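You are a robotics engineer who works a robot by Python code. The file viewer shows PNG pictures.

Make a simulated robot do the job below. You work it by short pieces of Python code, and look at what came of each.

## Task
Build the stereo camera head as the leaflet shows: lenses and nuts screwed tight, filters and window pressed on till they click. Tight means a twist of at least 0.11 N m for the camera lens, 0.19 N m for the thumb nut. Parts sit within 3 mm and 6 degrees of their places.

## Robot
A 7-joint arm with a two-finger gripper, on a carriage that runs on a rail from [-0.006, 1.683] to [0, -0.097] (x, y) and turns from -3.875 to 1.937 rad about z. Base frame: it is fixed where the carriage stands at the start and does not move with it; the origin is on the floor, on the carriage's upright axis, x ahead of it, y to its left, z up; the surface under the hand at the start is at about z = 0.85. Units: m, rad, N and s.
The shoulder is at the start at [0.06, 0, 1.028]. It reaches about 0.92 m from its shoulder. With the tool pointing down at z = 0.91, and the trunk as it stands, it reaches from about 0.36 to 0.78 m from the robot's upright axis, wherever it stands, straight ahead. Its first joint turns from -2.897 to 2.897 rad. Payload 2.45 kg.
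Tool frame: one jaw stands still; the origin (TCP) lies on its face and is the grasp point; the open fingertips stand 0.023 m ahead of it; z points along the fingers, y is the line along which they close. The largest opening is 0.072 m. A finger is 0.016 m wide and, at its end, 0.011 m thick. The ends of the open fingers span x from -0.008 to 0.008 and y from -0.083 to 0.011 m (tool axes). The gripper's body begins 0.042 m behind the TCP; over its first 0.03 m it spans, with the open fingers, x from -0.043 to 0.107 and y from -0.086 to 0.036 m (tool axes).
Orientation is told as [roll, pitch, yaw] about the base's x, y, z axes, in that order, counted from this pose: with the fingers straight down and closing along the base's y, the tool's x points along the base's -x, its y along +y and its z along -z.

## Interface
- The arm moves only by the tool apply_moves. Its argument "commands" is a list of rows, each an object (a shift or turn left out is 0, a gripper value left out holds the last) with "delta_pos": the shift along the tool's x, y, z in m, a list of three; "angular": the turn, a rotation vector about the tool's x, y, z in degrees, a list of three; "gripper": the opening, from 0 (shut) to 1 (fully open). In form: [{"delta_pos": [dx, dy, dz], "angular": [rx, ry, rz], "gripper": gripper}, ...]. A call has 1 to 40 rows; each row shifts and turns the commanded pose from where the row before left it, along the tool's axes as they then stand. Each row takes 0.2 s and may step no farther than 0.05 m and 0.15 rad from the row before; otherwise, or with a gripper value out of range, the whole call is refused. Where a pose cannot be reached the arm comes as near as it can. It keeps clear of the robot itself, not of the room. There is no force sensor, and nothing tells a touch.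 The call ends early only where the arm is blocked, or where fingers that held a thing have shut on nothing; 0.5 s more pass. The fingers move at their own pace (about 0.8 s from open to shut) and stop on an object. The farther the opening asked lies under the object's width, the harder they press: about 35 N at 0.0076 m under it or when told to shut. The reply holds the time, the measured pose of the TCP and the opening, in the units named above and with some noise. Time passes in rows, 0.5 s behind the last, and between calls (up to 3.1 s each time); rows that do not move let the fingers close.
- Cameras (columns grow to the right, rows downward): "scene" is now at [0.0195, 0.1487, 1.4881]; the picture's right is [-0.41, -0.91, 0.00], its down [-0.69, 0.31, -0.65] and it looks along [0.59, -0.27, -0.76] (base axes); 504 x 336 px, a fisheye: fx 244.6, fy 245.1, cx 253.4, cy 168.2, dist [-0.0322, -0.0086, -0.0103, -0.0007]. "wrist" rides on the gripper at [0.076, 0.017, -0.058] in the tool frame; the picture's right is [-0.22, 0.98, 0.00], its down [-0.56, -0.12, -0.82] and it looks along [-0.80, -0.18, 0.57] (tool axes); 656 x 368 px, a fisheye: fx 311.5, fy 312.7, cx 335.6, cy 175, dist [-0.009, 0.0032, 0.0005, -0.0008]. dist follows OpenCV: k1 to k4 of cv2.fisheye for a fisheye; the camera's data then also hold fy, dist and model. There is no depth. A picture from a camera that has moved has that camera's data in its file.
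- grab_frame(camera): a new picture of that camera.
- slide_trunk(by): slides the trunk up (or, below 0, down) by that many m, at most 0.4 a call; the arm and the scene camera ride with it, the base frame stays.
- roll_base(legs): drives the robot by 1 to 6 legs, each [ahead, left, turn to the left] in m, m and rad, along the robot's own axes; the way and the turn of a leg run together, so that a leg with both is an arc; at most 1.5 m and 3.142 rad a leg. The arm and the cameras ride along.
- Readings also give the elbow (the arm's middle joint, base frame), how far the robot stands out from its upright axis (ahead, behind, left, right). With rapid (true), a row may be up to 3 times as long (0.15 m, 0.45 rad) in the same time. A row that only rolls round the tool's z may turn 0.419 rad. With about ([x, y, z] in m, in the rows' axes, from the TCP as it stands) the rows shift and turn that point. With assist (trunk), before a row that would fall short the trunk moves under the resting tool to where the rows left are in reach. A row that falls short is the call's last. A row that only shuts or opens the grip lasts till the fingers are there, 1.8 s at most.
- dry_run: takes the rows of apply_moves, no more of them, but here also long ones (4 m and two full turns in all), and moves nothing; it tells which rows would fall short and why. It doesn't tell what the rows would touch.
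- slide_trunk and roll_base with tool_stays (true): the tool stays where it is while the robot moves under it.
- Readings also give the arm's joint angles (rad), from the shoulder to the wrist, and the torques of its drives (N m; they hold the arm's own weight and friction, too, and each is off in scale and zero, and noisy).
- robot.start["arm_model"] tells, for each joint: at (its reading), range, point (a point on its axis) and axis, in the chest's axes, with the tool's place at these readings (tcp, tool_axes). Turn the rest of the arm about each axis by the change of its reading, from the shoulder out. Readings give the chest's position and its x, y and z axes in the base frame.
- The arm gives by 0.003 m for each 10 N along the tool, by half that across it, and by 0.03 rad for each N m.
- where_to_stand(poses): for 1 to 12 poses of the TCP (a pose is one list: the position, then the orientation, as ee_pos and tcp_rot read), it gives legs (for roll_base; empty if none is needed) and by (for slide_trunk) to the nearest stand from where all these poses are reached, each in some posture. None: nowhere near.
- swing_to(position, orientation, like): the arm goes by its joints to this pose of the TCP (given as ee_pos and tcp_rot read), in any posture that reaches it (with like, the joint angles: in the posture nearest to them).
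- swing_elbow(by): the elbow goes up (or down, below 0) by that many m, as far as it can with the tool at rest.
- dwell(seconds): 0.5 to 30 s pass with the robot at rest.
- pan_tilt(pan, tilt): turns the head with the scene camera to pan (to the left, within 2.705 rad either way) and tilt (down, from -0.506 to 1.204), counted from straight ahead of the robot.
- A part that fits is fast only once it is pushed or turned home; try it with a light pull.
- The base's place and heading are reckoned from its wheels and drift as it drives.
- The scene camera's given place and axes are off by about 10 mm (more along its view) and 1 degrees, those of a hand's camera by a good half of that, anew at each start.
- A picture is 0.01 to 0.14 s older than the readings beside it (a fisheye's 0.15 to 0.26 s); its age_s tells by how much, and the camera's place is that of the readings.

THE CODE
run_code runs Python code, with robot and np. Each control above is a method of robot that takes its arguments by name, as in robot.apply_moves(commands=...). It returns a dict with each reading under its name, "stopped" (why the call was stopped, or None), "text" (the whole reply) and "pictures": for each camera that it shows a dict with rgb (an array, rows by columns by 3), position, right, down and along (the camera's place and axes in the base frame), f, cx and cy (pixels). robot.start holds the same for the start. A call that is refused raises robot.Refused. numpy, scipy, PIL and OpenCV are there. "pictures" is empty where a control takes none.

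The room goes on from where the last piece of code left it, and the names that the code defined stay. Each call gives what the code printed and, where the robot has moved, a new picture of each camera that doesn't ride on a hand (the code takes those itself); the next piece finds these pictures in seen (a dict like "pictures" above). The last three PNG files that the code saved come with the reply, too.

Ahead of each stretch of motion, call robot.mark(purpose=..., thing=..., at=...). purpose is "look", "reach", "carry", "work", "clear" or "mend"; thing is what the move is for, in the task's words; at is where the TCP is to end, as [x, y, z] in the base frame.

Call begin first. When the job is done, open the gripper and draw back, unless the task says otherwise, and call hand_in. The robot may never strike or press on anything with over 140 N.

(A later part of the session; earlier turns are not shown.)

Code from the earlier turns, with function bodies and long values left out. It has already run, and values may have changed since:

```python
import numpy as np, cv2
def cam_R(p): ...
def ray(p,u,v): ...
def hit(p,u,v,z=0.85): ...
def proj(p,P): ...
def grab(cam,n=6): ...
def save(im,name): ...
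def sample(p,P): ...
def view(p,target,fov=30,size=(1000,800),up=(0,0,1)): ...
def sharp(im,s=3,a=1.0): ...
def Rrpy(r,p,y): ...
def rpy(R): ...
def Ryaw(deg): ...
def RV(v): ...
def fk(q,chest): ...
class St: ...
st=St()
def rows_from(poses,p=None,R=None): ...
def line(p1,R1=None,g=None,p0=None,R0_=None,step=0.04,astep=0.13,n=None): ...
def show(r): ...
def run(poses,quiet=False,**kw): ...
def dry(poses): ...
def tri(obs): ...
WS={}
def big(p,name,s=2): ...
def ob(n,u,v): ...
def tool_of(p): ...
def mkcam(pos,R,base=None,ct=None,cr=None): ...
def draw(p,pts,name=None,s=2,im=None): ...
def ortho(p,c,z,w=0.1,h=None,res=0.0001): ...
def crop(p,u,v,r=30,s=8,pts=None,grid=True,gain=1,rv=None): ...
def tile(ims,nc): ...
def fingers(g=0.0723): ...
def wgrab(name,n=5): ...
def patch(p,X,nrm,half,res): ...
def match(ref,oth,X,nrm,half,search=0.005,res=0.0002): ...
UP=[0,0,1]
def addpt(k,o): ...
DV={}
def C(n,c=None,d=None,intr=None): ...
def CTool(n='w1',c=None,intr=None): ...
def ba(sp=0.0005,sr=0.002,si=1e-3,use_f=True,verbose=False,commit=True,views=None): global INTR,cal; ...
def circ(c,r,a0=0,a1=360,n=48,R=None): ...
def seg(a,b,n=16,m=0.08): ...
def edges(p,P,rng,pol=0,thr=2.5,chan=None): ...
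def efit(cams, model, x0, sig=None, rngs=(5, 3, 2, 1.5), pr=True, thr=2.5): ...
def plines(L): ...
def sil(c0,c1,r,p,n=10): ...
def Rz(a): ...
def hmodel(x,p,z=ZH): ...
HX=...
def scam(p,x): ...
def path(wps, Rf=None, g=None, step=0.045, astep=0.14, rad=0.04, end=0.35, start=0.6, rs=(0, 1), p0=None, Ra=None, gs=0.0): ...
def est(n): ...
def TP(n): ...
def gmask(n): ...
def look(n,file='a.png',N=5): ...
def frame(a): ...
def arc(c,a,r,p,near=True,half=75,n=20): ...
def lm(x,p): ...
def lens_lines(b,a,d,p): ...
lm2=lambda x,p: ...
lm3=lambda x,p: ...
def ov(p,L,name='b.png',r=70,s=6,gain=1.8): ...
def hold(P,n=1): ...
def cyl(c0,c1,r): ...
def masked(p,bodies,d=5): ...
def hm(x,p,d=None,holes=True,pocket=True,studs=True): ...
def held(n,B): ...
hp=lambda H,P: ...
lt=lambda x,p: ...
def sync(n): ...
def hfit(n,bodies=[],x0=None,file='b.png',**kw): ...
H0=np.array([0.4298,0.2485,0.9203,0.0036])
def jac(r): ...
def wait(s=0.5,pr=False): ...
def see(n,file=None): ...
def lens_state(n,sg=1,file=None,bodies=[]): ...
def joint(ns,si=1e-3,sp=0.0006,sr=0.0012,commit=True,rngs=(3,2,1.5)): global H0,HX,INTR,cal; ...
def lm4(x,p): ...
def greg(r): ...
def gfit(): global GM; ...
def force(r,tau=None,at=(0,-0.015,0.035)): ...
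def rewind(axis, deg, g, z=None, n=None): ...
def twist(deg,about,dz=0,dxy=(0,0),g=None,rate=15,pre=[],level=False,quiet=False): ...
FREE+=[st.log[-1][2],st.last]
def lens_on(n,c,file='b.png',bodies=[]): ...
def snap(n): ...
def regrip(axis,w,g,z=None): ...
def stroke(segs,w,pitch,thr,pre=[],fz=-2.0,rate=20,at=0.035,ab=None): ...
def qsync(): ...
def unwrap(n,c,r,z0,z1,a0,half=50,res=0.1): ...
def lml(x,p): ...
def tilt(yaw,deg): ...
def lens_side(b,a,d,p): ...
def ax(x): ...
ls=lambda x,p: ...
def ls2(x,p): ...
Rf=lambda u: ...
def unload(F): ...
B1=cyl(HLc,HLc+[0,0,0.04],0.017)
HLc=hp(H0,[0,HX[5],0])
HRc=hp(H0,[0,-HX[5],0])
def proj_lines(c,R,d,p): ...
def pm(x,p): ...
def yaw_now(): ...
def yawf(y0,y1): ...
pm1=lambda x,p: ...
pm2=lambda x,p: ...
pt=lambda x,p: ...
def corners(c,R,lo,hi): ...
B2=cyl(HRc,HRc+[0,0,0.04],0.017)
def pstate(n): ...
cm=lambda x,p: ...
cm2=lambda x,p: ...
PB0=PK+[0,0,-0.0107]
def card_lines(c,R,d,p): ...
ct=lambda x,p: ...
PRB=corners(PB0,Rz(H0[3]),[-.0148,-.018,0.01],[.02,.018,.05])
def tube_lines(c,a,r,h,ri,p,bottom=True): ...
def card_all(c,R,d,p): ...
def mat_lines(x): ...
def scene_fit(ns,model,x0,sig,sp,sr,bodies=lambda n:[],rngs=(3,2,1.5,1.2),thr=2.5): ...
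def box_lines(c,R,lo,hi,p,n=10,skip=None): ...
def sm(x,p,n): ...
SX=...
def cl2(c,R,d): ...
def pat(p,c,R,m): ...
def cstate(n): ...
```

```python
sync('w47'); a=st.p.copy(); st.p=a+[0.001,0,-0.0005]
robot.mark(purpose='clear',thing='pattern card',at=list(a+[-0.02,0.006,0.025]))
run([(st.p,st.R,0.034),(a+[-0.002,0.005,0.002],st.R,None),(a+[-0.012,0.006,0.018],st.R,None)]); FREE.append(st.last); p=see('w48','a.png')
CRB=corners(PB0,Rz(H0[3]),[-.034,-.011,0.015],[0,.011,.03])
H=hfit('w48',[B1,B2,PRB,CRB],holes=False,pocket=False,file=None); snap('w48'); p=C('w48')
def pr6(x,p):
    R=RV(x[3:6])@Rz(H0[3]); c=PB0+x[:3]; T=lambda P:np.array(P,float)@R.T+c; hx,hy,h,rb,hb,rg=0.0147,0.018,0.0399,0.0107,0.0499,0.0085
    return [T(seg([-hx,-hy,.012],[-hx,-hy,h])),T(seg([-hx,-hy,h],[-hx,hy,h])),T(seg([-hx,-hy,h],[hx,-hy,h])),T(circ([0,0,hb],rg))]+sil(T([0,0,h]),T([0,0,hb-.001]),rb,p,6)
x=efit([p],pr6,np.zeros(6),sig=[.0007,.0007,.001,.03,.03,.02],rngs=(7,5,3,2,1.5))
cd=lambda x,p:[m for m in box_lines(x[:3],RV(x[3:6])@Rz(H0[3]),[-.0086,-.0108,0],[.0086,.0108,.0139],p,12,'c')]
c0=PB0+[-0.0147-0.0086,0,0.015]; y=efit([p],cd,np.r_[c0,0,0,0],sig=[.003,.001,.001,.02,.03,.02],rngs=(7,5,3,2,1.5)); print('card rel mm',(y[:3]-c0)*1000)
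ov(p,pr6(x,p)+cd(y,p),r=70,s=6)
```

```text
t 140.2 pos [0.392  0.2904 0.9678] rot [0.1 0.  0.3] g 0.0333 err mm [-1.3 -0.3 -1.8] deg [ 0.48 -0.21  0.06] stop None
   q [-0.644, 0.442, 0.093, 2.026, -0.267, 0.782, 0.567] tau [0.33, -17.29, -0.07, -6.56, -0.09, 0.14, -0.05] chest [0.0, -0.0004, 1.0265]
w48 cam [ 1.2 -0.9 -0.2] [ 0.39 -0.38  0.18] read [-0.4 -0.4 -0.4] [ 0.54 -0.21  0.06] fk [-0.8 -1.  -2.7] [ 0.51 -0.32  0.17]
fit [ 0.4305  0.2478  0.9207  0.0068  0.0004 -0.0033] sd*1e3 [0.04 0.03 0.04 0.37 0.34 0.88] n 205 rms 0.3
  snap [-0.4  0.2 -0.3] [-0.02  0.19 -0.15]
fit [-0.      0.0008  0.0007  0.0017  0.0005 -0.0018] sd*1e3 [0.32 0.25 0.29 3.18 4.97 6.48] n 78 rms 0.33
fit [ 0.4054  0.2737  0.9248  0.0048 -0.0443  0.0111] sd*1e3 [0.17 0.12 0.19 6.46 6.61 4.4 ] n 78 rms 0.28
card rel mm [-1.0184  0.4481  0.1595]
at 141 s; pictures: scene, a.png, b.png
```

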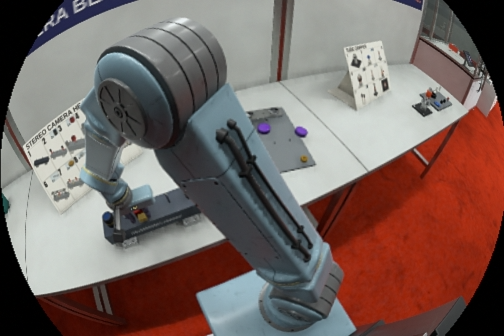

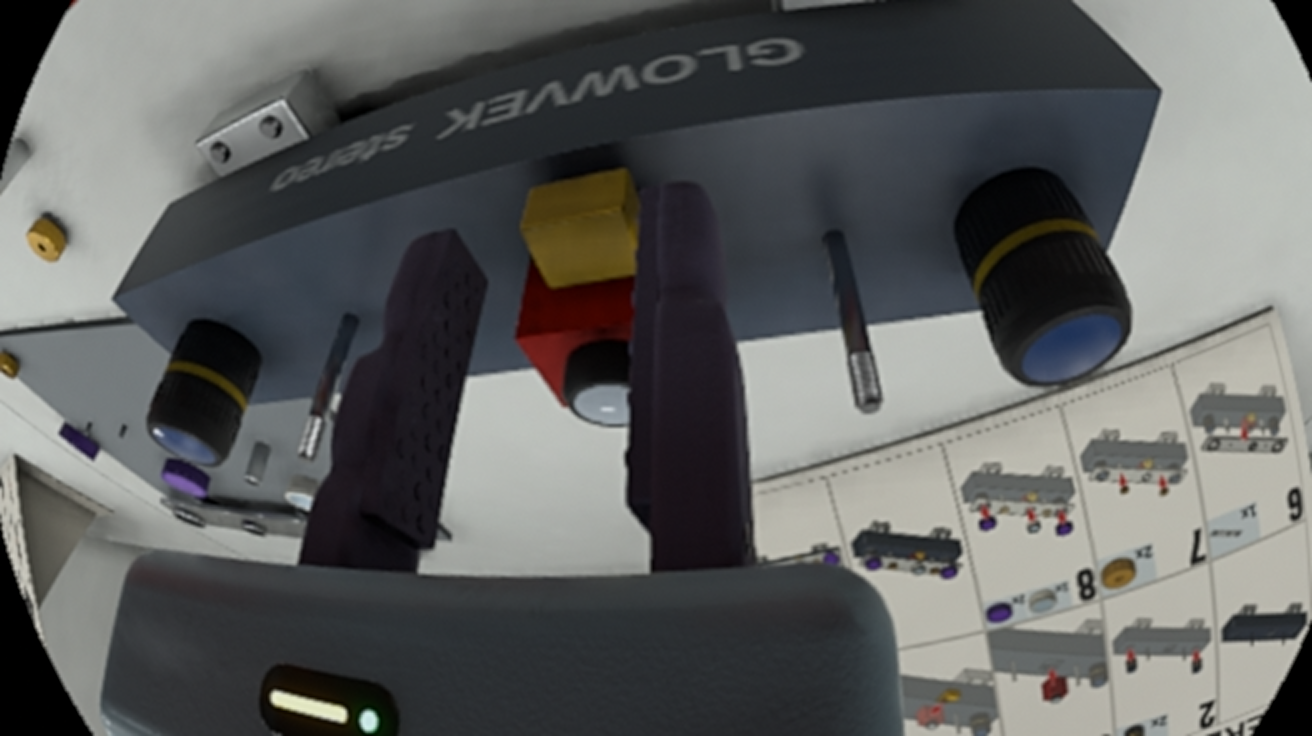

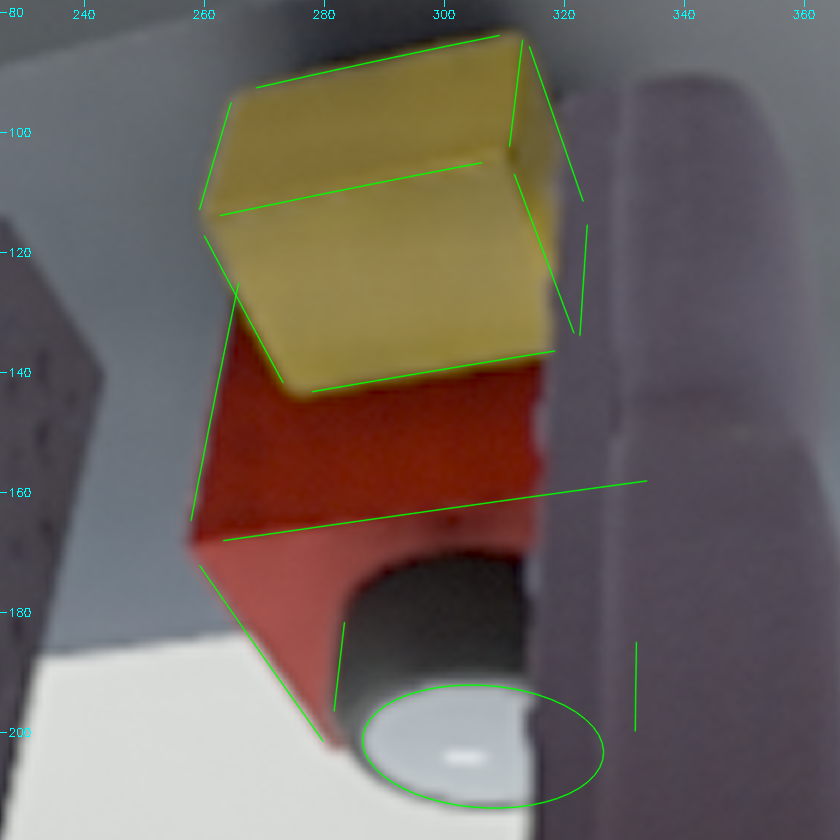

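```python
SD=SX[12:15].copy()
print(tri([(C('w29'),1006/2-.25,311/2-.25),(C('w30'),1053/2-.25,283/2-.25),(C('w42'),8/2-.25,243/2-.25),(C('w4'),454,232.8)]))
X,_=tri([(C('w29'),1006/2-.25,311/2-.25),(C('w42'),8/2-.25,243/2-.25),(C('w4'),454,232.8)])
SA=efit([masked(C(n),[]) for n in ['w29','w30','w42','w7']],lambda x,p:tube_lines(x,UP,SD[0],SD[1],0,p),X-[0,0,0.03],rngs=(3,2,1.5))
sync('w48'); R=Ryaw(60); tg=SA-R@[0,-0.0105,0.037]; pre=tg+[0,0,0.03]+R@[0.01,0,0]
robot.mark(purpose='reach',thing='spacer',at=list(tg))
run(path([st.p+[-0.035,-0.01,0.03],pre+[0,0.06,0.075],pre],R,g=0.028,rad=0.05,rs=(0.05,0.9),gs=0.2)); FREE.append(st.last); p=see('w49','a.png')
tm=lambda x,p:tube_lines(x,UP,*SD,p)
Y=efit([p],tm,SA,sig=[.01,.01,.0005],rngs=(7,5,3,2,1.5)); ov(p,tm(Y,p),r=50,s=7,gain=1)
```

```text
(array([ 0.332 , -0.0129,  0.88  ]), [array([-0.1, -0.6]), array([-0.4,  0.3]), array([-0.7,  0. ]), array([-0.4,  0. ])])
fit [ 0.3323 -0.0129  0.8509] sd*1e3 [0.06 0.05 0.06] n 183 rms 0.34
t 142.8 pos [0.3193 0.0377 0.9769] rot [-0.1  0.  52.1] g 0.0277 err mm [ 1.1 54.  59. ] deg [-0.03 -0.05 -7.92] stop None
   q [-0.059, 0.101, 0.089, 2.56, -0.164, 0.555, -0.881] tau [-0.27, -8.97, -0.69, -5.19, -0.13, -0.14, 0.06] chest [-0.0003, -0.0004, 1.0265]
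w49 cam [ 2.9 53.5 59. ] [-0.24 -0.12 -7.94] read [ 1.3 54.2 59.1] [-0.14 -0.32 -8.03] fk [ 1.7 53.7 57.3] [-0.17 -0.06 -8.06]
fit [ 0.3323 -0.0129  0.8509] sd*1e3 [10.  10.   0.5] n 3 rms 0.0
at 143 s; pictures: scene, a.png, b.png
```

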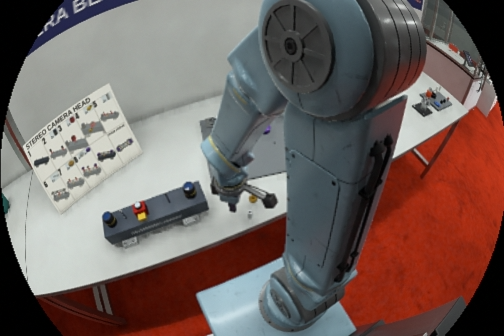

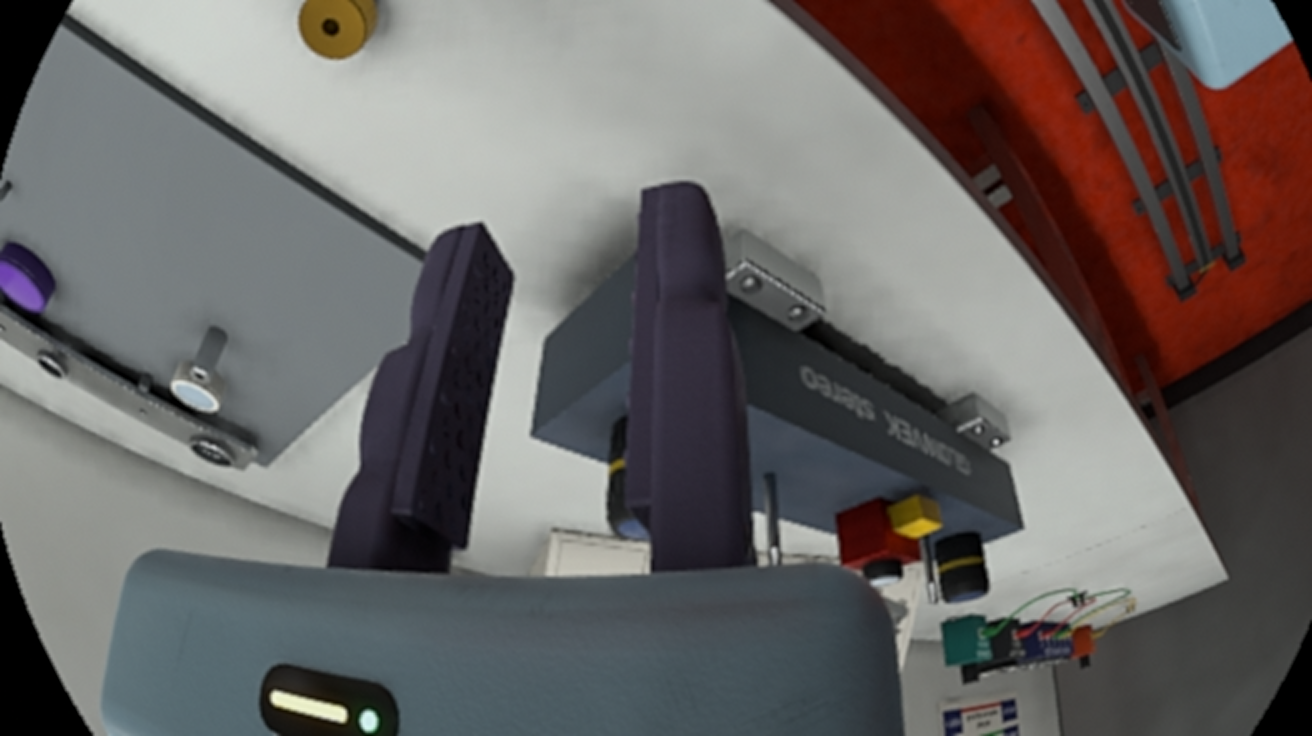

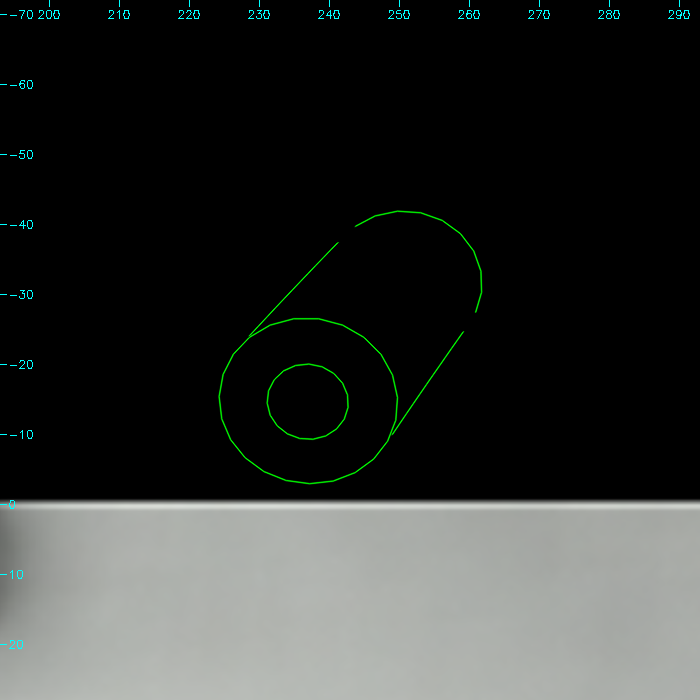

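```python
print(st.log[-1][2]['text'])
_run=run
def run(poses,quiet=False,**kw):
    r=_run(poses,quiet,**kw)
    if np.linalg.norm(np.array(r['ee_pos'])-st.p)>0.02 or 'short' in r['text']:
        print(r['text']); qsync(); raise RuntimeError('fell short')
    return r
sync('w49')
STL=hp(H0,[0,HX[7],0]); STR=hp(H0,[0,HX[8],0]); print(STL,STR)
def pose(p,R): return [float(x) for x in np.r_[p,rpy(R)]]
def wts(L): print(robot.where_to_stand(poses=[pose(*a) for a in L])['text'].replace('\n',' '))
wts([(tg,R),(pre,R)]); wts([(tg,R),(pre,R),(STL+[0,0,0.09],R),(STR+[0,0,0.04],R),([0.6,-0.06,0.895],R)])
dry(path([pre,tg],R))
for x in (0.72,0.735,0.75):
  for yaw in (78,-102): print(x,yaw,end=' '); wts([([x,-0.18,0.89],Ryaw(yaw)),([x-0.01,-0.18,0.93],Ryaw(yaw))])
```

```text
time_s: 142.8
ee_pos: [0.3193, 0.0377, 0.9769]
tcp_rot: [-0.001, 0.0, 0.909]
grip_width: 0.0277
joint angles: [-0.059, 0.101, 0.089, 2.56, -0.164, 0.555, -0.881]
joint torques: [-0.27, -8.97, -0.69, -5.19, -0.13, -0.14, 0.06]
elbow: [0.1397, 0.0071, 1.4276]
out of reach, approached as far as the arm can: row 9 (row 9: joint 4 at its end (1 is at the shoulder); short by 0.039 m and 0.122 rad)
joints allow a turn about the tool's z of: [4.014, -2.269]
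trunk travel left (down, up): [-0.511, 0.079]
robot x, y, heading: [-0.002, -0.0013, 0.0]
stands out: [0.395, 0.228, 1.893, 0.307]
chest position: [-0.0003, -0.0004, 1.0265]
chest axes: [[1.0, 0.0001, 0.0001], [-0.0001, 1.0, -0.0001], [-0.0001, 0.0001, 1.0]]
head pan, tilt: [-0.424, 0.864]
[0.4295 0.3261 0.9203] [0.4301 0.1876 0.9203]
legs: [] by: -0.1
legs: [] by: -0.1
would fall short: row 1, 2, 3 (row 1: joint 4 at its end (1 is at the shoulder); short by 0.022 m and 0.035 rad; the last pose is in reach with the trunk moved by -0.1 m; with assist the robot looks for a place from which the rows are in reach)
0.72 78 legs: [[0.0003, -0.0943, 0.0]] by: 0.0
0.72 -102 legs: [[0.0003, -0.0943, 0.0]] by: 0.0
0.735 78 legs: [[0.0003, -0.0943, 0.0]] by: 0.0
0.735 -102 legs: [[0.0003, -0.0943, 0.0]] by: 0.0
0.75 78 legs: [[0.0003, -0.0943, 0.0]] by: 0.0
0.75 -102 legs: [[0.0003, -0.0943, 0.0]] by: 0.0
at 143 s; pictures: scene
```

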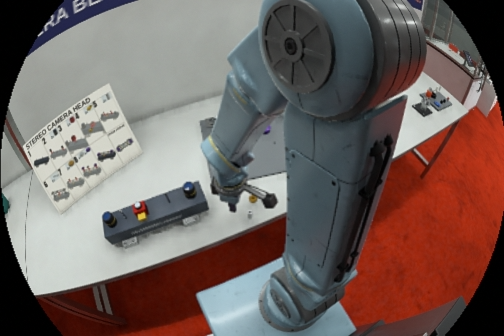

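```python
r=robot.slide_trunk(by=-0.12,tool_stays=True); st.last=r; show(r); qsync()
P=path([pre],R,step=0.035); d=dry(P+line(tg,R,p0=pre,R0_=R))
assert 'every row' in d['text']
run(P); FREE.append(st.last); p=see('w50','a.png')
Y=efit([p],tm,SA,sig=[.01,.01,.0005],rngs=(7,5,3,2,1.5)); ov(p,tm(Y,p),r=50,s=7,gain=1)
```

```text
t 145.7 pos [0.3189 0.0383 0.9769] rot [-0.3 -0.1 52. ] g 0.0277 err mm [-1.6  0.8 -0. ] deg [ 0.05 -0.12 -0.06] stop None
   q [-0.091, -0.154, 0.051, 2.34, -0.297, 1.117, -1.073] tau [0.21, -5.45, -0.33, -7.22, -0.05, -0.18, 0.09] chest [0.0007, -0.0004, 0.9079]
every row is in reach
t 147.0 pos [ 0.3167 -0.016   0.9167] rot [ 0.3  0.  60.2] g 0.0277 err mm [-1.5  0.3 -1.2] deg [0.14 0.25 0.16] stop None
   q [-0.024, -0.058, -0.084, 2.473, -0.227, 0.85, -1.328] tau [0.26, -6.99, -0.69, -6.65, -0.18, -0.22, 0.08] chest [0.0005, -0.0004, 0.908]
w50 cam [-1.4  1.6 -1.7] [0.1  0.11 0.28] read [-1.3  0.4 -1.1] [0.14 0.25 0.16] fk [ 0.   0.1 -1.1] [0.04 0.22 0.17]
fit [ 0.3306 -0.0124  0.8498] sd*1e3 [0.17 0.13 0.25] n 70 rms 0.34
at 147 s; pictures: scene, a.png, b.png
```

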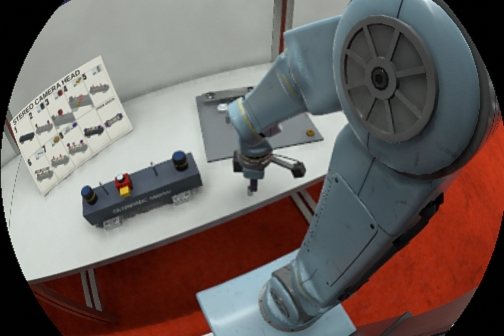

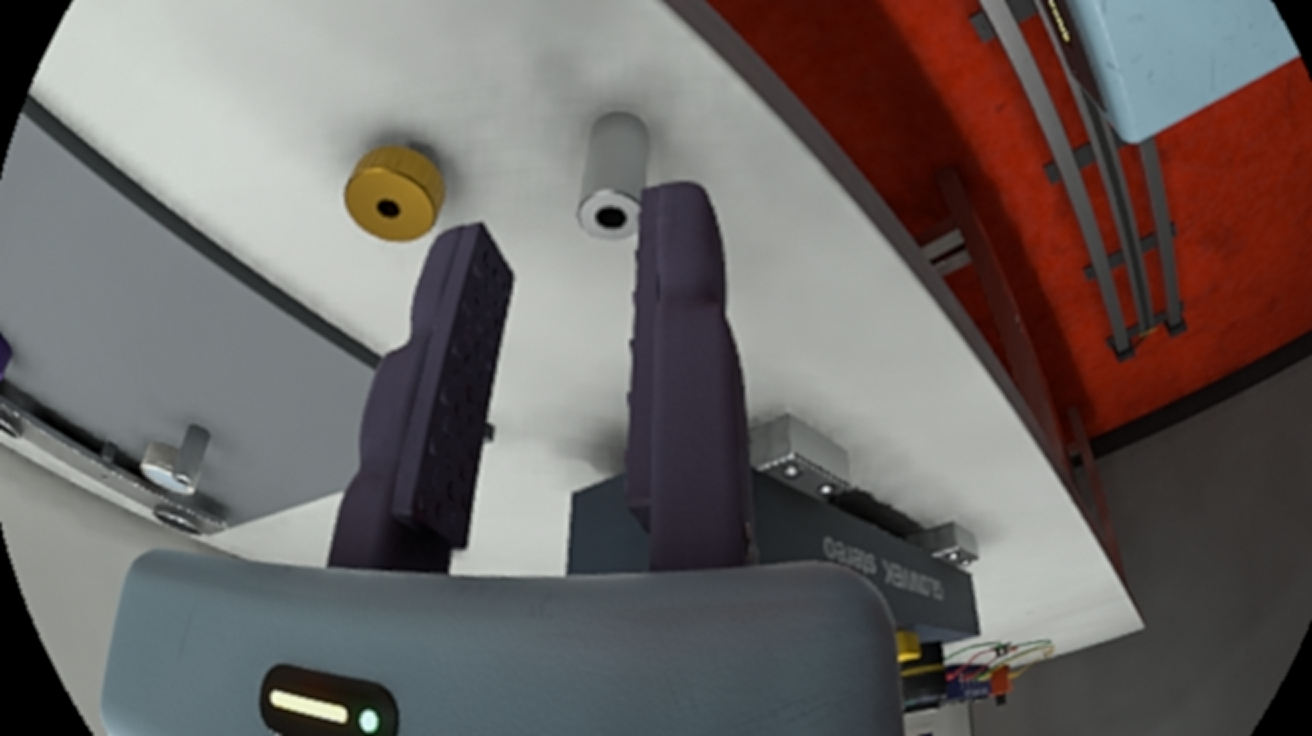

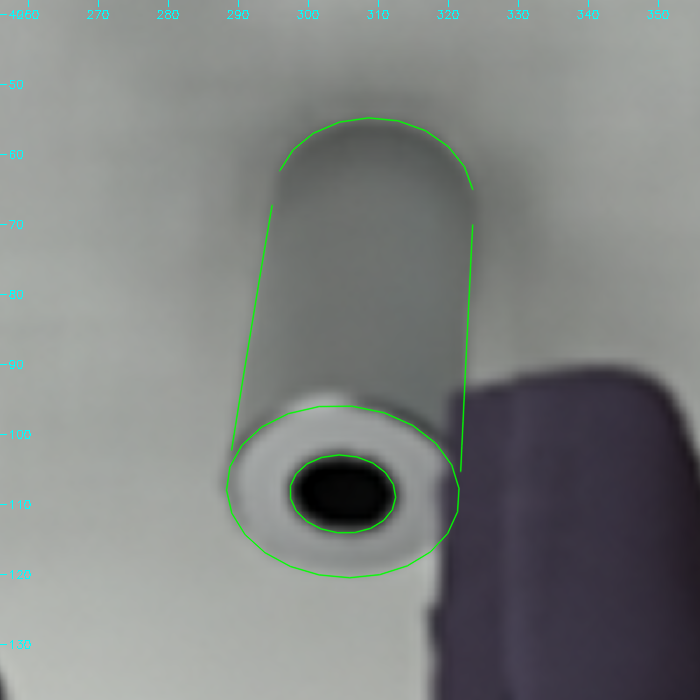

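```python
sync('w50'); tg=Y-R@[0,-0.0100,0.034]
run(path([tg+[0,0,0.024],tg],R,step=0.018,rad=0.005)); FREE.append(st.last); p=see('w51','a.png'); FREE.append(st.last); gfit()
Y=efit([p],tm,Y,sig=[.01,.01,.0005],rngs=(7,5,3,2,1.5)); ov(p,tm(Y,p),r=50,s=7,gain=1)
tp,tR=TP('w51'); print(tR.T@(Y-tp))
```

```text
t 148.5 pos [ 0.3225 -0.008   0.8841] rot [ 0.2  0.1 59.7] g 0.0277 err mm [ 0.6 -0.6  0.3] deg [ 0.02  0.26 -0.3 ] stop None
   q [-0.037, 0.031, -0.07, 2.517, -0.173, 0.695, -1.26] tau [0.26, -8.91, -0.55, -6.22, -0.07, -0.09, 0.05] chest [0.0008, -0.0004, 0.9079]
w51 cam [2.3 0.6 0.4] [ 0.02  0.19 -0.21] read [ 0.4 -0.7  0.7] [ 0.02  0.26 -0.3 ] fk [ 1.6 -1.1 -0.3] [ 0.09  0.29 -0.26]
[ 1.5802  2.455   0.4133  0.9126  0.0786  0.2949 -0.0081  0.2059 -0.5561
 -0.3117 -0.0064 -0.0279  0.0575] [0.2988 0.4137 0.246  0.274  0.0613 0.0626 0.0518]
fit [ 0.3321 -0.0116  0.8499] sd*1e3 [0.13 0.09 0.14] n 60 rms 0.33
[-0.0008 -0.0097  0.0343]
at 149 s; pictures: scene, a.png, b.png
```

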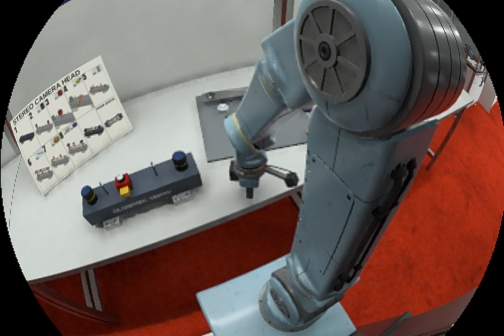

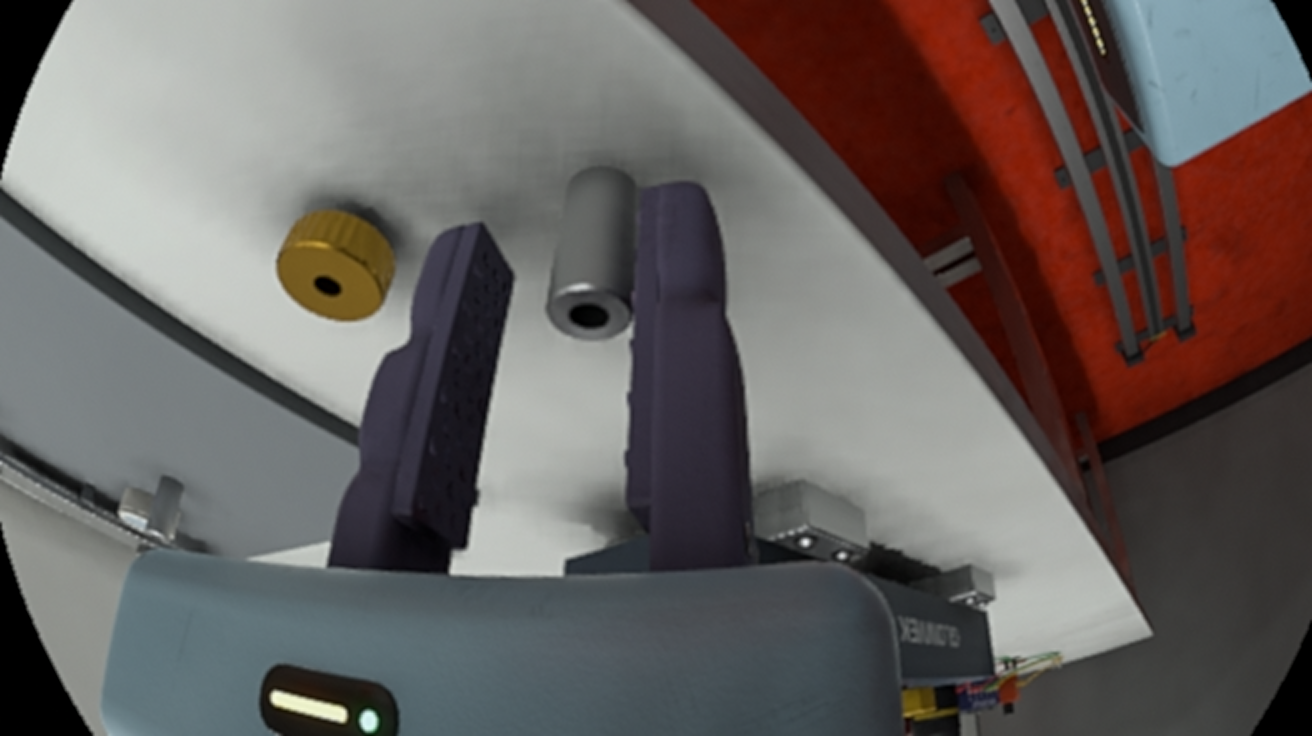

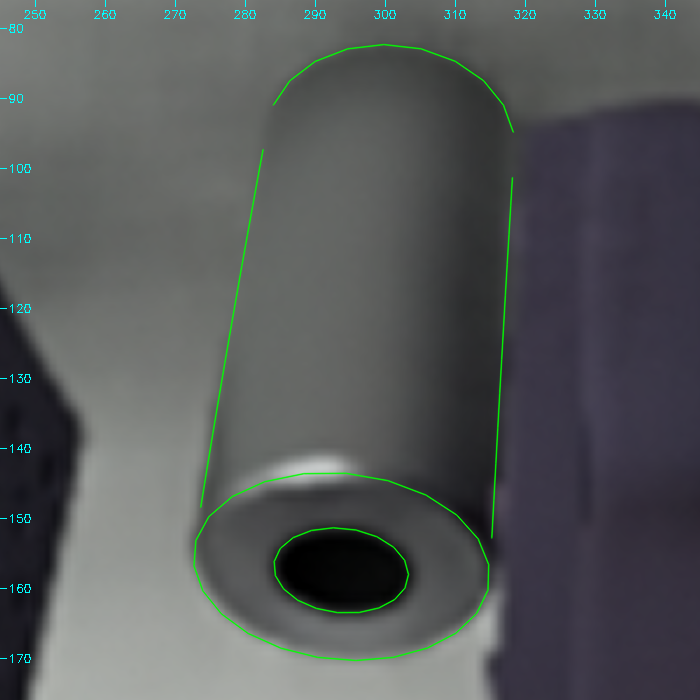

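```python
t=st.p+st.R@[-0.0004,-0.0027,0]
run([(t,st.R,0.02),(t,st.R,0.0)]); assert 0.011<st.last['grip_width']<0.015
p=see('w52'); pc=CTool('w52')
tt=lambda x,p:tube_lines(x[:3],[x[3],x[4],-1],*SD,p)
SZ=efit([pc],tt,[0,-0.0068,0.034,0,0],sig=[.01,.001,.0005,.005,.005],rngs=(7,5,3,2,1.5)); ov(pc,tt(SZ,pc),'c.png',r=50,s=7,gain=1.3)
sync('w52'); HS=HX[9]; ti=STL+[0,0,HS+0.016]-R@SZ[:3]
P=path([st.p+[0.004,0.002,0.06],[0.365,0.12,1.025],np.r_[ti[:2],1.04],ti],R,rad=0.05); assert 'every row' in dry(P)['text']
robot.mark(purpose='carry',thing='spacer',at=list(STL-R@SZ[:3]))
run(P); FREE.append(st.last); p=see('w53','a.png'); FREE.append(st.last); gfit()
SB=cyl(SZ[:3],SZ[:3]-[0,0,0.03],0.007)
H=hfit('w53',[B1,B2,PRB,CRB,held('w53',SB)],holes=False,pocket=False); snap('w53')
print('stud-spacer',1000*(STL+[0,0,HS]-held('w53',SZ[:3])))
```

```text
t 149.7 pos [ 0.3255 -0.0094  0.8838] rot [ 0.2  0.1 59.7] g 0.0125 err mm [ 1.1 -1.   0. ] deg [ 0.02  0.26 -0.3 ] stop None
   q [-0.033, 0.037, -0.072, 2.51, -0.173, 0.698, -1.265] tau [0.26, -8.38, -0.36, -5.89, -0.15, -0.07, 0.07] chest [0.0007, -0.0004, 0.9079]
w52 cam [ 2.5 -2.   0.7] [-0.02  0.12 -0.22] read [ 1.  -0.9  0. ] [ 0.02  0.26 -0.3 ] fk [ 1.7 -1.7 -0.3] [ 0.07  0.28 -0.35]
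fit [-0.0005 -0.0067  0.0345 -0.0058  0.0036] sd*1e3 [0.16 0.09 0.2  3.67 2.71] n 38 rms 0.26
every row is in reach
t 153.1 pos [0.4206 0.3308 1.0182] rot [ 0.  -0.1 59.7] g 0.0125 err mm [-2.9  1.8  0.8] deg [ 0.05 -0.03 -0.3 ] stop None
   q [-0.499, 0.358, 0.33, 1.585, -0.536, 1.447, -0.606] tau [0.43, -17.35, 0.46, -7.73, -0.06, -0.15, 0.04] chest [0.0007, -0.0004, 0.908]
w53 cam [-1.7  0.7  1.4] [-0.02 -0.04 -0.36] read [-3.3  1.   0.7] [-0.08 -0.02 -0.36] fk [-1.6  0.2  0.6] [-0.03  0.02 -0.35]
[ 1.6973  2.268   0.4805  0.9194  0.0756  0.292   0.0033  0.1701 -0.5583
 -0.3298 -0.0058 -0.0299  0.0571] [0.2991 0.4062 0.2407 0.2907 0.0615 0.0625 0.0505]
fit [ 0.4307  0.2481  0.9196  0.0147  0.0023 -0.0036] sd*1e3 [0.22 0.11 0.26 1.7  1.18 1.24] n 89 rms 0.28
  snap [0.3 0.1 0.6] [-0.13  0.21 -0.6 ]
stud-spacer [  2.1272  -0.7548 -17.6436]
at 154 s; pictures: scene, c.png, a.png, b.png
```

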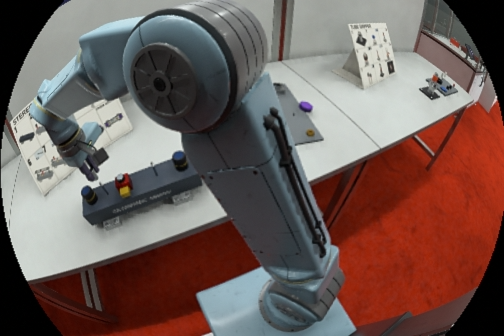

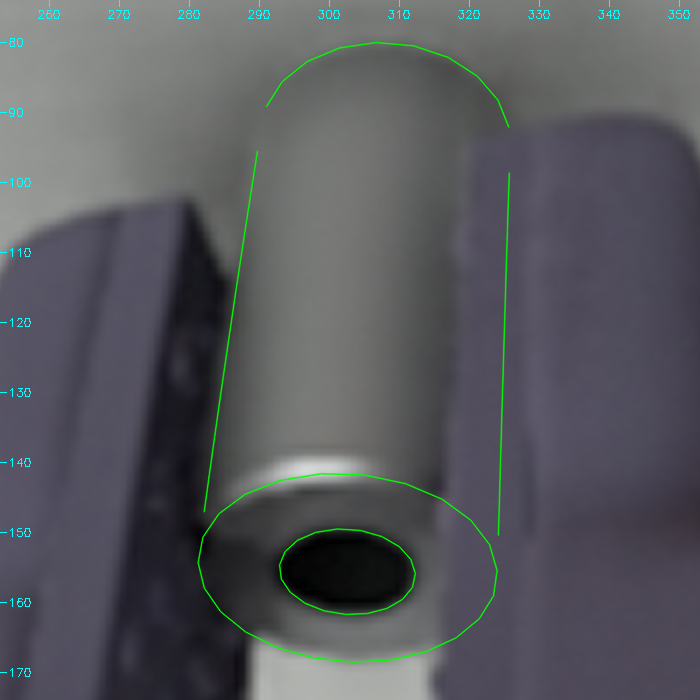

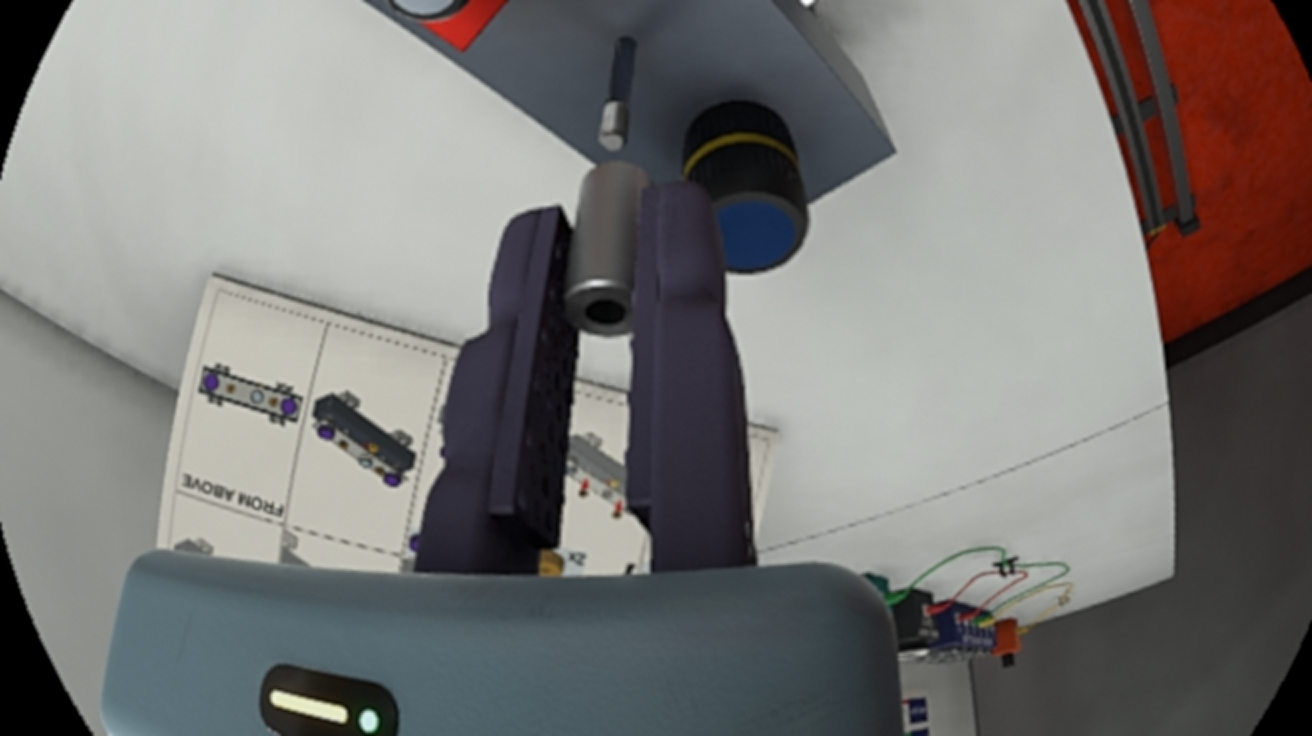

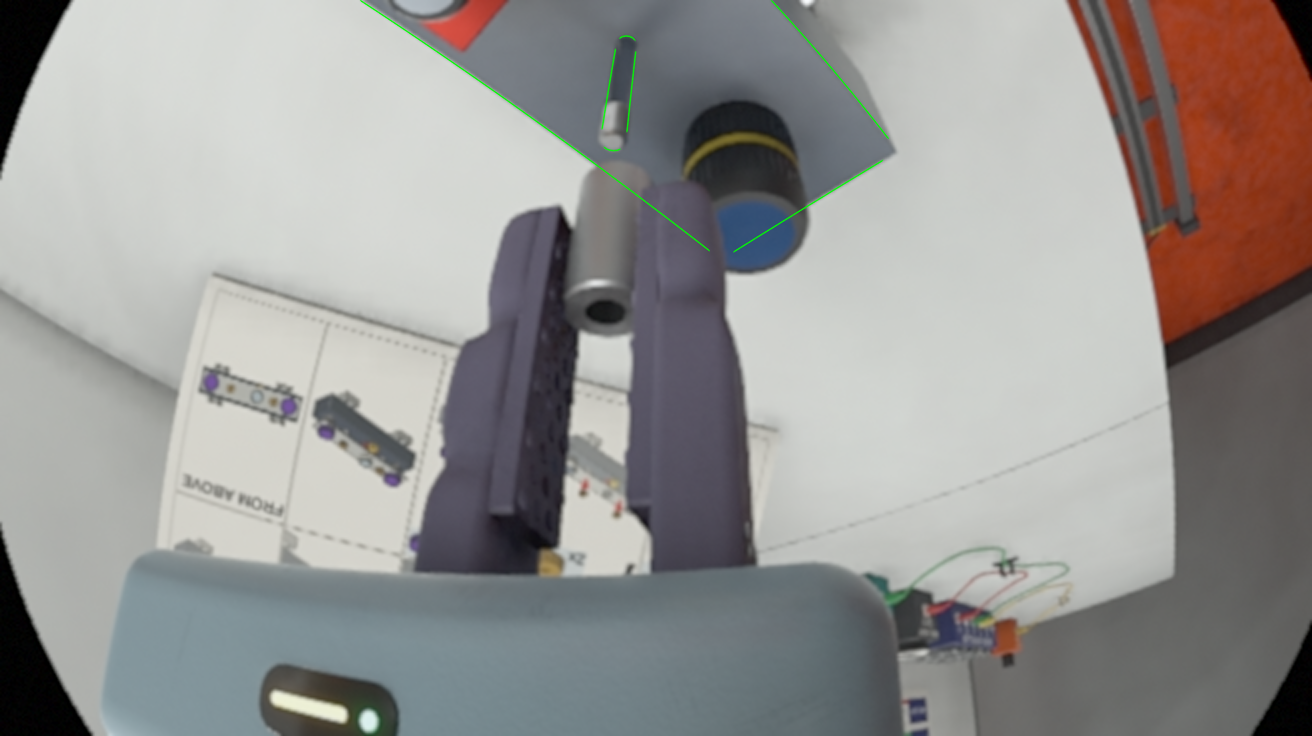

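```python
def lens_marks(c,d,p):
    ry,y0,y1,rg,h=d; ch=dict(chan=[.5,.5,-1])
    return [(arc(c+[0,0,y0],UP,ry,p,half=65,n=14),ch),(arc(c+[0,0,y1],UP,ry,p,half=65,n=14),ch),(circ(c+[0,0,h],rg,n=24),dict(chan=[-1,0,1]))]
ns=['w35','w36','w42','w44','w46','w48','w17','w19','w20']
LM=efit([masked(C(n),[]) for n in ns],lambda x,p:lens_marks(HLc+[x[5],x[6],0],x[:5],p),[0.0166,0.0185,0.0218,0.0119,0.0405,0,0],rngs=(3,2,1.5))
LMR=efit([masked(C(n),[]) for n in ns[:6]+['w31','w32','w33']],lambda x,p:lens_marks(HRc+[x[5],x[6],0],x[:5],p),LM,rngs=(3,2,1.5))
def hfit2(n,bodies,lens=True,file=None,sr=0.0006,**kw):
    DV[n]=np.zeros(6); p=C(n); bd=bodies(n)
    q=masked(p,[B1,B2,PRB,CRB]+bd); q2=masked(p,bd); q2['L']=1
    def m(x,p):
        if 'L' not in p: return hm(x,p,holes=False,pocket=False,**kw)
        return lens_marks(hp(x,[LM[5],HX[5]+LM[6],0]),LM[:5],p)+lens_marks(hp(x,[LMR[5],-HX[5]+LMR[6],0]),LMR[:5],p)
    t=TP(n)[0]
    def full(y):
        Rm=RV(y[3:6]); return np.r_[Rm@(H0[:3]-t)+t+y[:3],H0[3]+y[5],y[3],y[4]]
    y=efit([q,q2] if lens else [q],lambda y,p:m(full(y),p),np.zeros(6),sig=[.001,.001,.0005,sr,sr,sr],rngs=(5,3,2,1.5),thr=1.5,pr=False)
    H=full(y); WS[n].update(H=H,hmask=q['mask'],hkw=dict(holes=False,pocket=False,**kw))
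    if file: save(draw(p,{str(i):P for i,P in enumerate(plines(m(H,q)+m(H,q2)))}),file)
    snap(n)
sb=lambda n:[held(n,SB)]
for sr in (0.0003,0.001):
    hfit2('w53',sb,sr=sr); print('stud-spacer',1000*(STL+[0,0,HS]-held('w53',SZ[:3])))
pc=CTool('w53'); SZ2=efit([pc],tt,np.r_[SZ[:3],0,0],sig=[.01,.001,.0003,.003,.003],rngs=(3,2,1.5))
```

```text
fit [ 0.0169  0.0185  0.0218  0.0121  0.0406 -0.0001 -0.0001] sd*1e3 [0.04 0.04 0.04 0.02 0.02 0.02 0.02] n 370 rms 0.23
fit [0.0165 0.0181 0.0215 0.0119 0.0403 0.0002 0.    ] sd*1e3 [0.05 0.04 0.04 0.03 0.02 0.03 0.03] n 385 rms 0.24
  snap [-0.1 -0.2  0.5] [ 0.    0.01 -0.  ]
stud-spacer [  2.3716  -0.604  -17.6107]
  snap [ 0.1 -0.1  0.5] [ 0.01  0.1  -0.02]
stud-spacer [  2.2487  -0.6276 -17.5636]
fit [-0.0006 -0.0067  0.0345 -0.002   0.0019] sd*1e3 [0.15 0.08 0.16 2.56 2.21] n 38 rms 0.28
at 154 s; pictures: none, as the robot has not moved
```

```python
SH=SZ2[:3].copy()
def sstate(n,ST,extra=[]):
    p=see(n); hfit2(n,lambda n:[held(n,SB)]+extra); d=ST+[0,0,HS]-held(n,SH); print('stud-spacer',1000*d,force(st.last,st.tau))
    save(crop(C(n),305,100,r=60,rv=85,s=5,gain=1.4),'a.png'); sync(n); return d
sync('w53'); d=STL+[0,0,HS+0.0028]-held('w53',SH)
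run([(st.p+d+[0,0,0.005],st.R,None),(st.p+d,st.R,None)]); d=sstate('w54',STL)
```

```text
t 154.3 pos [0.4232 0.3294 1.0045] rot [ 0.1  0.2 59.6] g 0.0125 err mm [-0.3  0.4  0.2] deg [-0.08  0.07  0.02] stop None
   q [-0.494, 0.368, 0.328, 1.611, -0.524, 1.4, -0.592] tau [-0.4, -17.76, 0.53, -8.32, -0.19, -0.16, 0.06] chest [0.0007, -0.0004, 0.908]
w54 cam [ 1.3 -0.5  0.7] [ 0.02 -0.15  0.03] read [-0.4  0.4  0.4] [-0.04 -0.08  0.02] fk [ 0.9 -0.4  0.4] [ 0.03 -0.04  0.09]
  snap [-0.1 -0.5  0.5] [ 0.05  0.03 -0.03]
stud-spacer [-0.6205  0.5605 -3.88  ] [ 0.14  0.14  0.53 -0.  ]
at 155 s; pictures: scene, a.png
```

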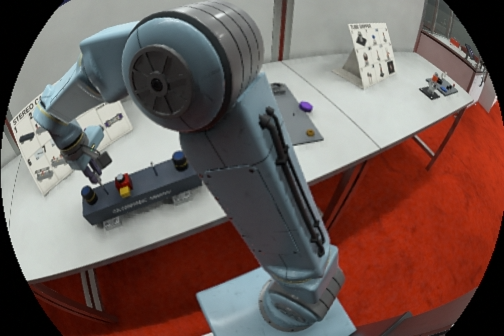

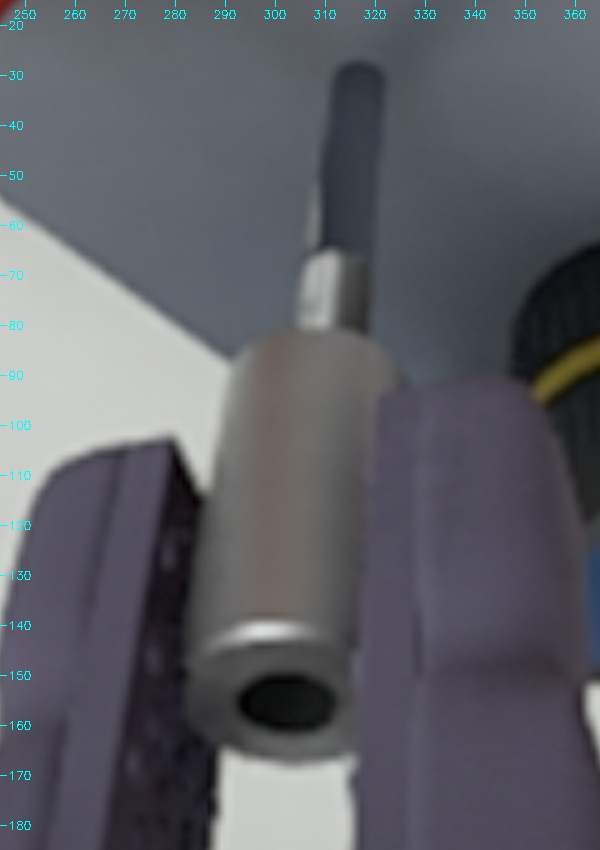

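```python
run([(st.p+np.r_[d[:2],d[2]+0.0012],st.R,None),(st.p+np.r_[d[:2],d[2]-0.001],st.R,None),(st.p+np.r_[d[:2],d[2]-0.003],st.R,None)]); d=sstate('w55',STL)
```

```text
t 155.8 pos [0.425  0.3296 0.9971] rot [ 0.2  0.1 59.6] g 0.0125 err mm [ 1.6  0.7 -1.4] deg [-0.02  0.23 -0.03] stop None
   q [-0.494, 0.377, 0.328, 1.623, -0.517, 1.379, -0.581] tau [0.58, -16.99, -0.18, -9.03, -0.55, -0.39, 0.01] chest [0.0006, -0.0004, 0.908]
w55 cam [ 1.8  0.1 -1.3] [-0.02  0.12  0.06] read [ 1.6  0.7 -1.5] [-0.02  0.23 -0.03] fk [ 1.2  0.1 -1.8] [-0.08  0.28  0.02]
  snap [-0.6 -0.3  0.3] [ 0.04  0.03 -0.02]
stud-spacer [-0.9909 -0.0454  4.0834] [ 2.5   0.05 -0.39  0.01]
at 156 s; pictures: scene, a.png
```

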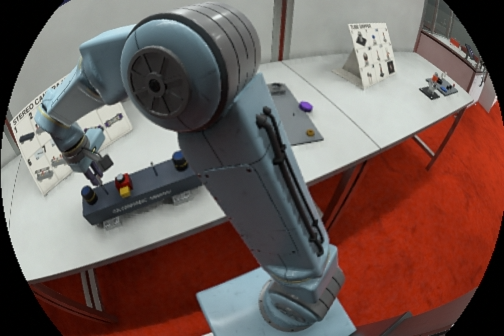

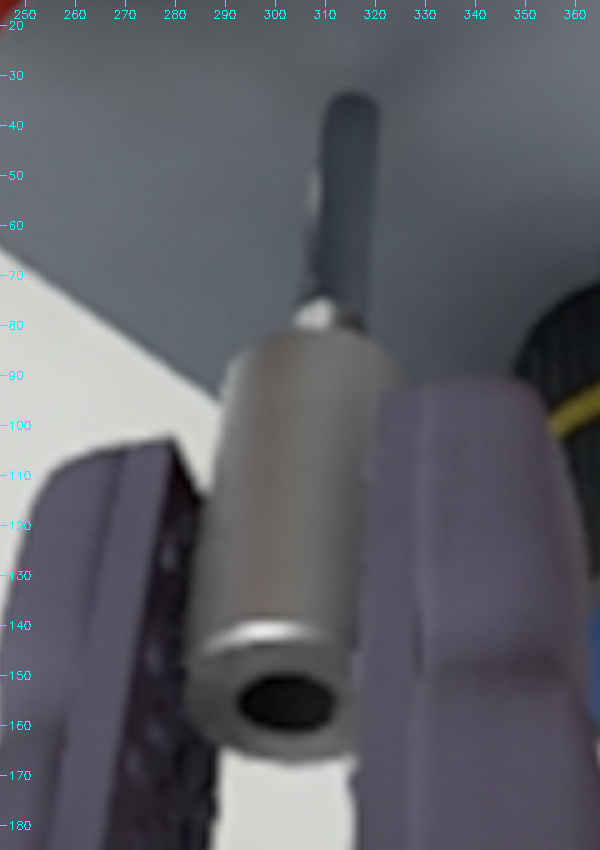

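```python
a=st.p+[-0.0011,0,0]; zf=STL[2]+SH[2]
run([(a-[0,0,z],st.R,None) for z in (0.005,0.012,0.02)]); F=force(st.last); print(F); assert np.abs(F[:3]).max()<9
a=st.p-np.r_[F[:2]*0.00015,0]
run(path([np.r_[a[:2],zf]],st.R,step=0.01)); d=sstate('w56',STL)
```

```text
t 157.3 pos [0.4226 0.3291 0.9765] rot [ 0.   0.  60.2] g 0.0125 err mm [-0.8  0.1 -0.9] deg [-0.03 -0.16  0.53] stop None
   q [-0.496, 0.391, 0.328, 1.669, -0.503, 1.302, -0.552] tau [-0.2, -17.51, 0.52, -8.15, -0.11, -0.04, 0.05] chest [0.0007, -0.0004, 0.908]
[-0.07  0.09 -0.21 -0.  ]
t 158.4 pos [0.4233 0.3291 0.954 ] rot [ 0.   0.  60.2] g 0.0125 err mm [-0.1  0.1 -0.8] deg [-0.03 -0.16  0.53] stop None
   q [-0.497, 0.412, 0.325, 1.709, -0.489, 1.229, -0.517] tau [0.06, -18.3, 1.2, -7.75, -0.02, -0.14, 0.03] chest [0.0007, -0.0004, 0.908]
w56 cam [0.4 0.7 0.7] [ 0.01 -0.3   0.41] read [-0.2  0.2 -0.8] [-0.03 -0.16  0.53] fk [ 0.3  0.2 -1. ] [-0.08 -0.17  0.57]
  snap [-0.1  0.2 -0.5] [ 0.02  0.01 -0.  ]
stud-spacer [-0.1521 -0.8072 47.132 ] [-0.17  0.38 -0.04 -0.02]
at 159 s; pictures: scene, a.png
```

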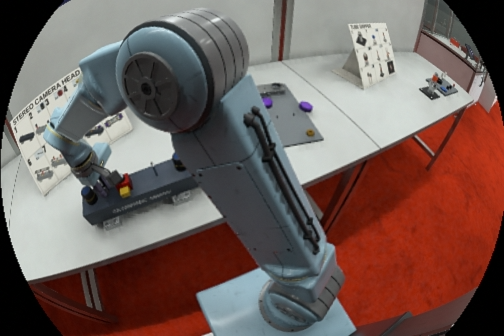

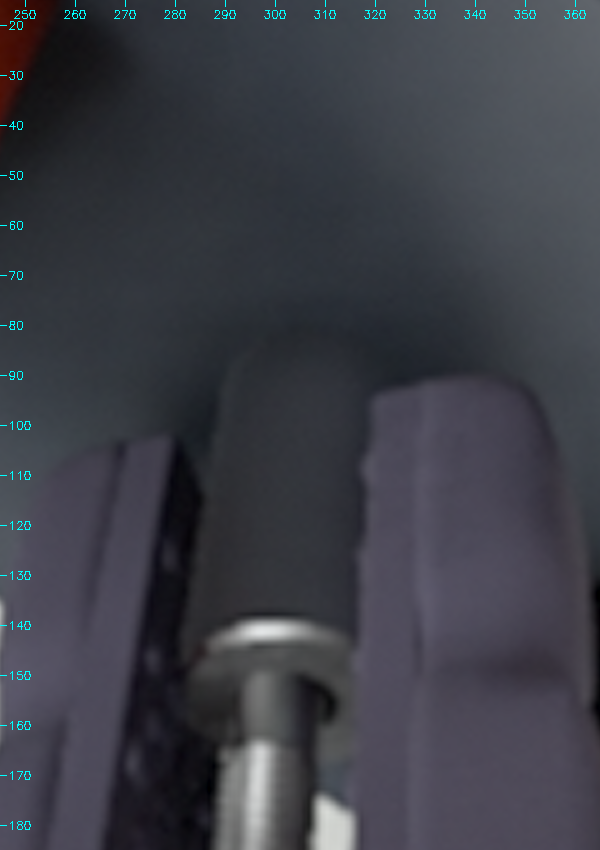

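```python
def letgo(thing,g,shift,up,R=None):
    R=st.R; a=st.p.copy(); s=R@[0,shift,0]
    robot.mark(purpose='clear',thing=thing,at=[float(x) for x in a+s+[0,0,up]])
    run([(a,R,g),(a+s+[0,0,0.003],R,None),(a+s+[0,0,0.003+(up-0.003)*0.4],R,None),(a+s+[0,0,up],R,None)],quiet=True)
letgo('spacer',0.022,0.004,0.048)
SBp=np.r_[SX[10:12],SX[2]]; R=Ryaw(60); tg=SBp-R@[0,-0.0105,0.034]; pre=tg+[0,0,0.031]+R@[0.008,0,0]
robot.mark(purpose='reach',thing='spacer',at=list(tg))
run(path([st.p+[0.06,-0.06,0.015],pre+[-0.01,0.04,0.06],pre],R,g=0.028,rad=0.06)); FREE.append(st.last); p=see('w57','a.png')
Y=efit([p],tm,SBp,sig=[.01,.01,.0005],rngs=(7,5,3,2,1.5)); ov(p,tm(Y,p),r=50,s=7,gain=1)
```

```text
t 163.3 pos [ 0.5916 -0.0641  0.9233] rot [ 0.1  0.  60.2] g 0.0275 err mm [-1.   0.4  0.2] deg [0.06 0.1  0.16] stop None
   q [0.222, 0.534, 0.15, 1.583, -0.422, 1.213, -1.431] tau [-0.22, -20.94, 0.1, -7.62, -0.17, -0.21, 0.09] chest [0.0006, -0.0004, 0.908]
w57 cam [-0.3  0.1  0.7] [ 0.06 -0.07  0.16] read [-1.   0.6  0.5] [0.   0.   0.16] fk [-0.4 -0.2  0.6] [ 0.02 -0.05  0.03]
fit [ 0.6054 -0.0625  0.858 ] sd*1e3 [0.15 0.11 0.21] n 68 rms 0.25
at 164 s; pictures: scene, a.png, b.png
```

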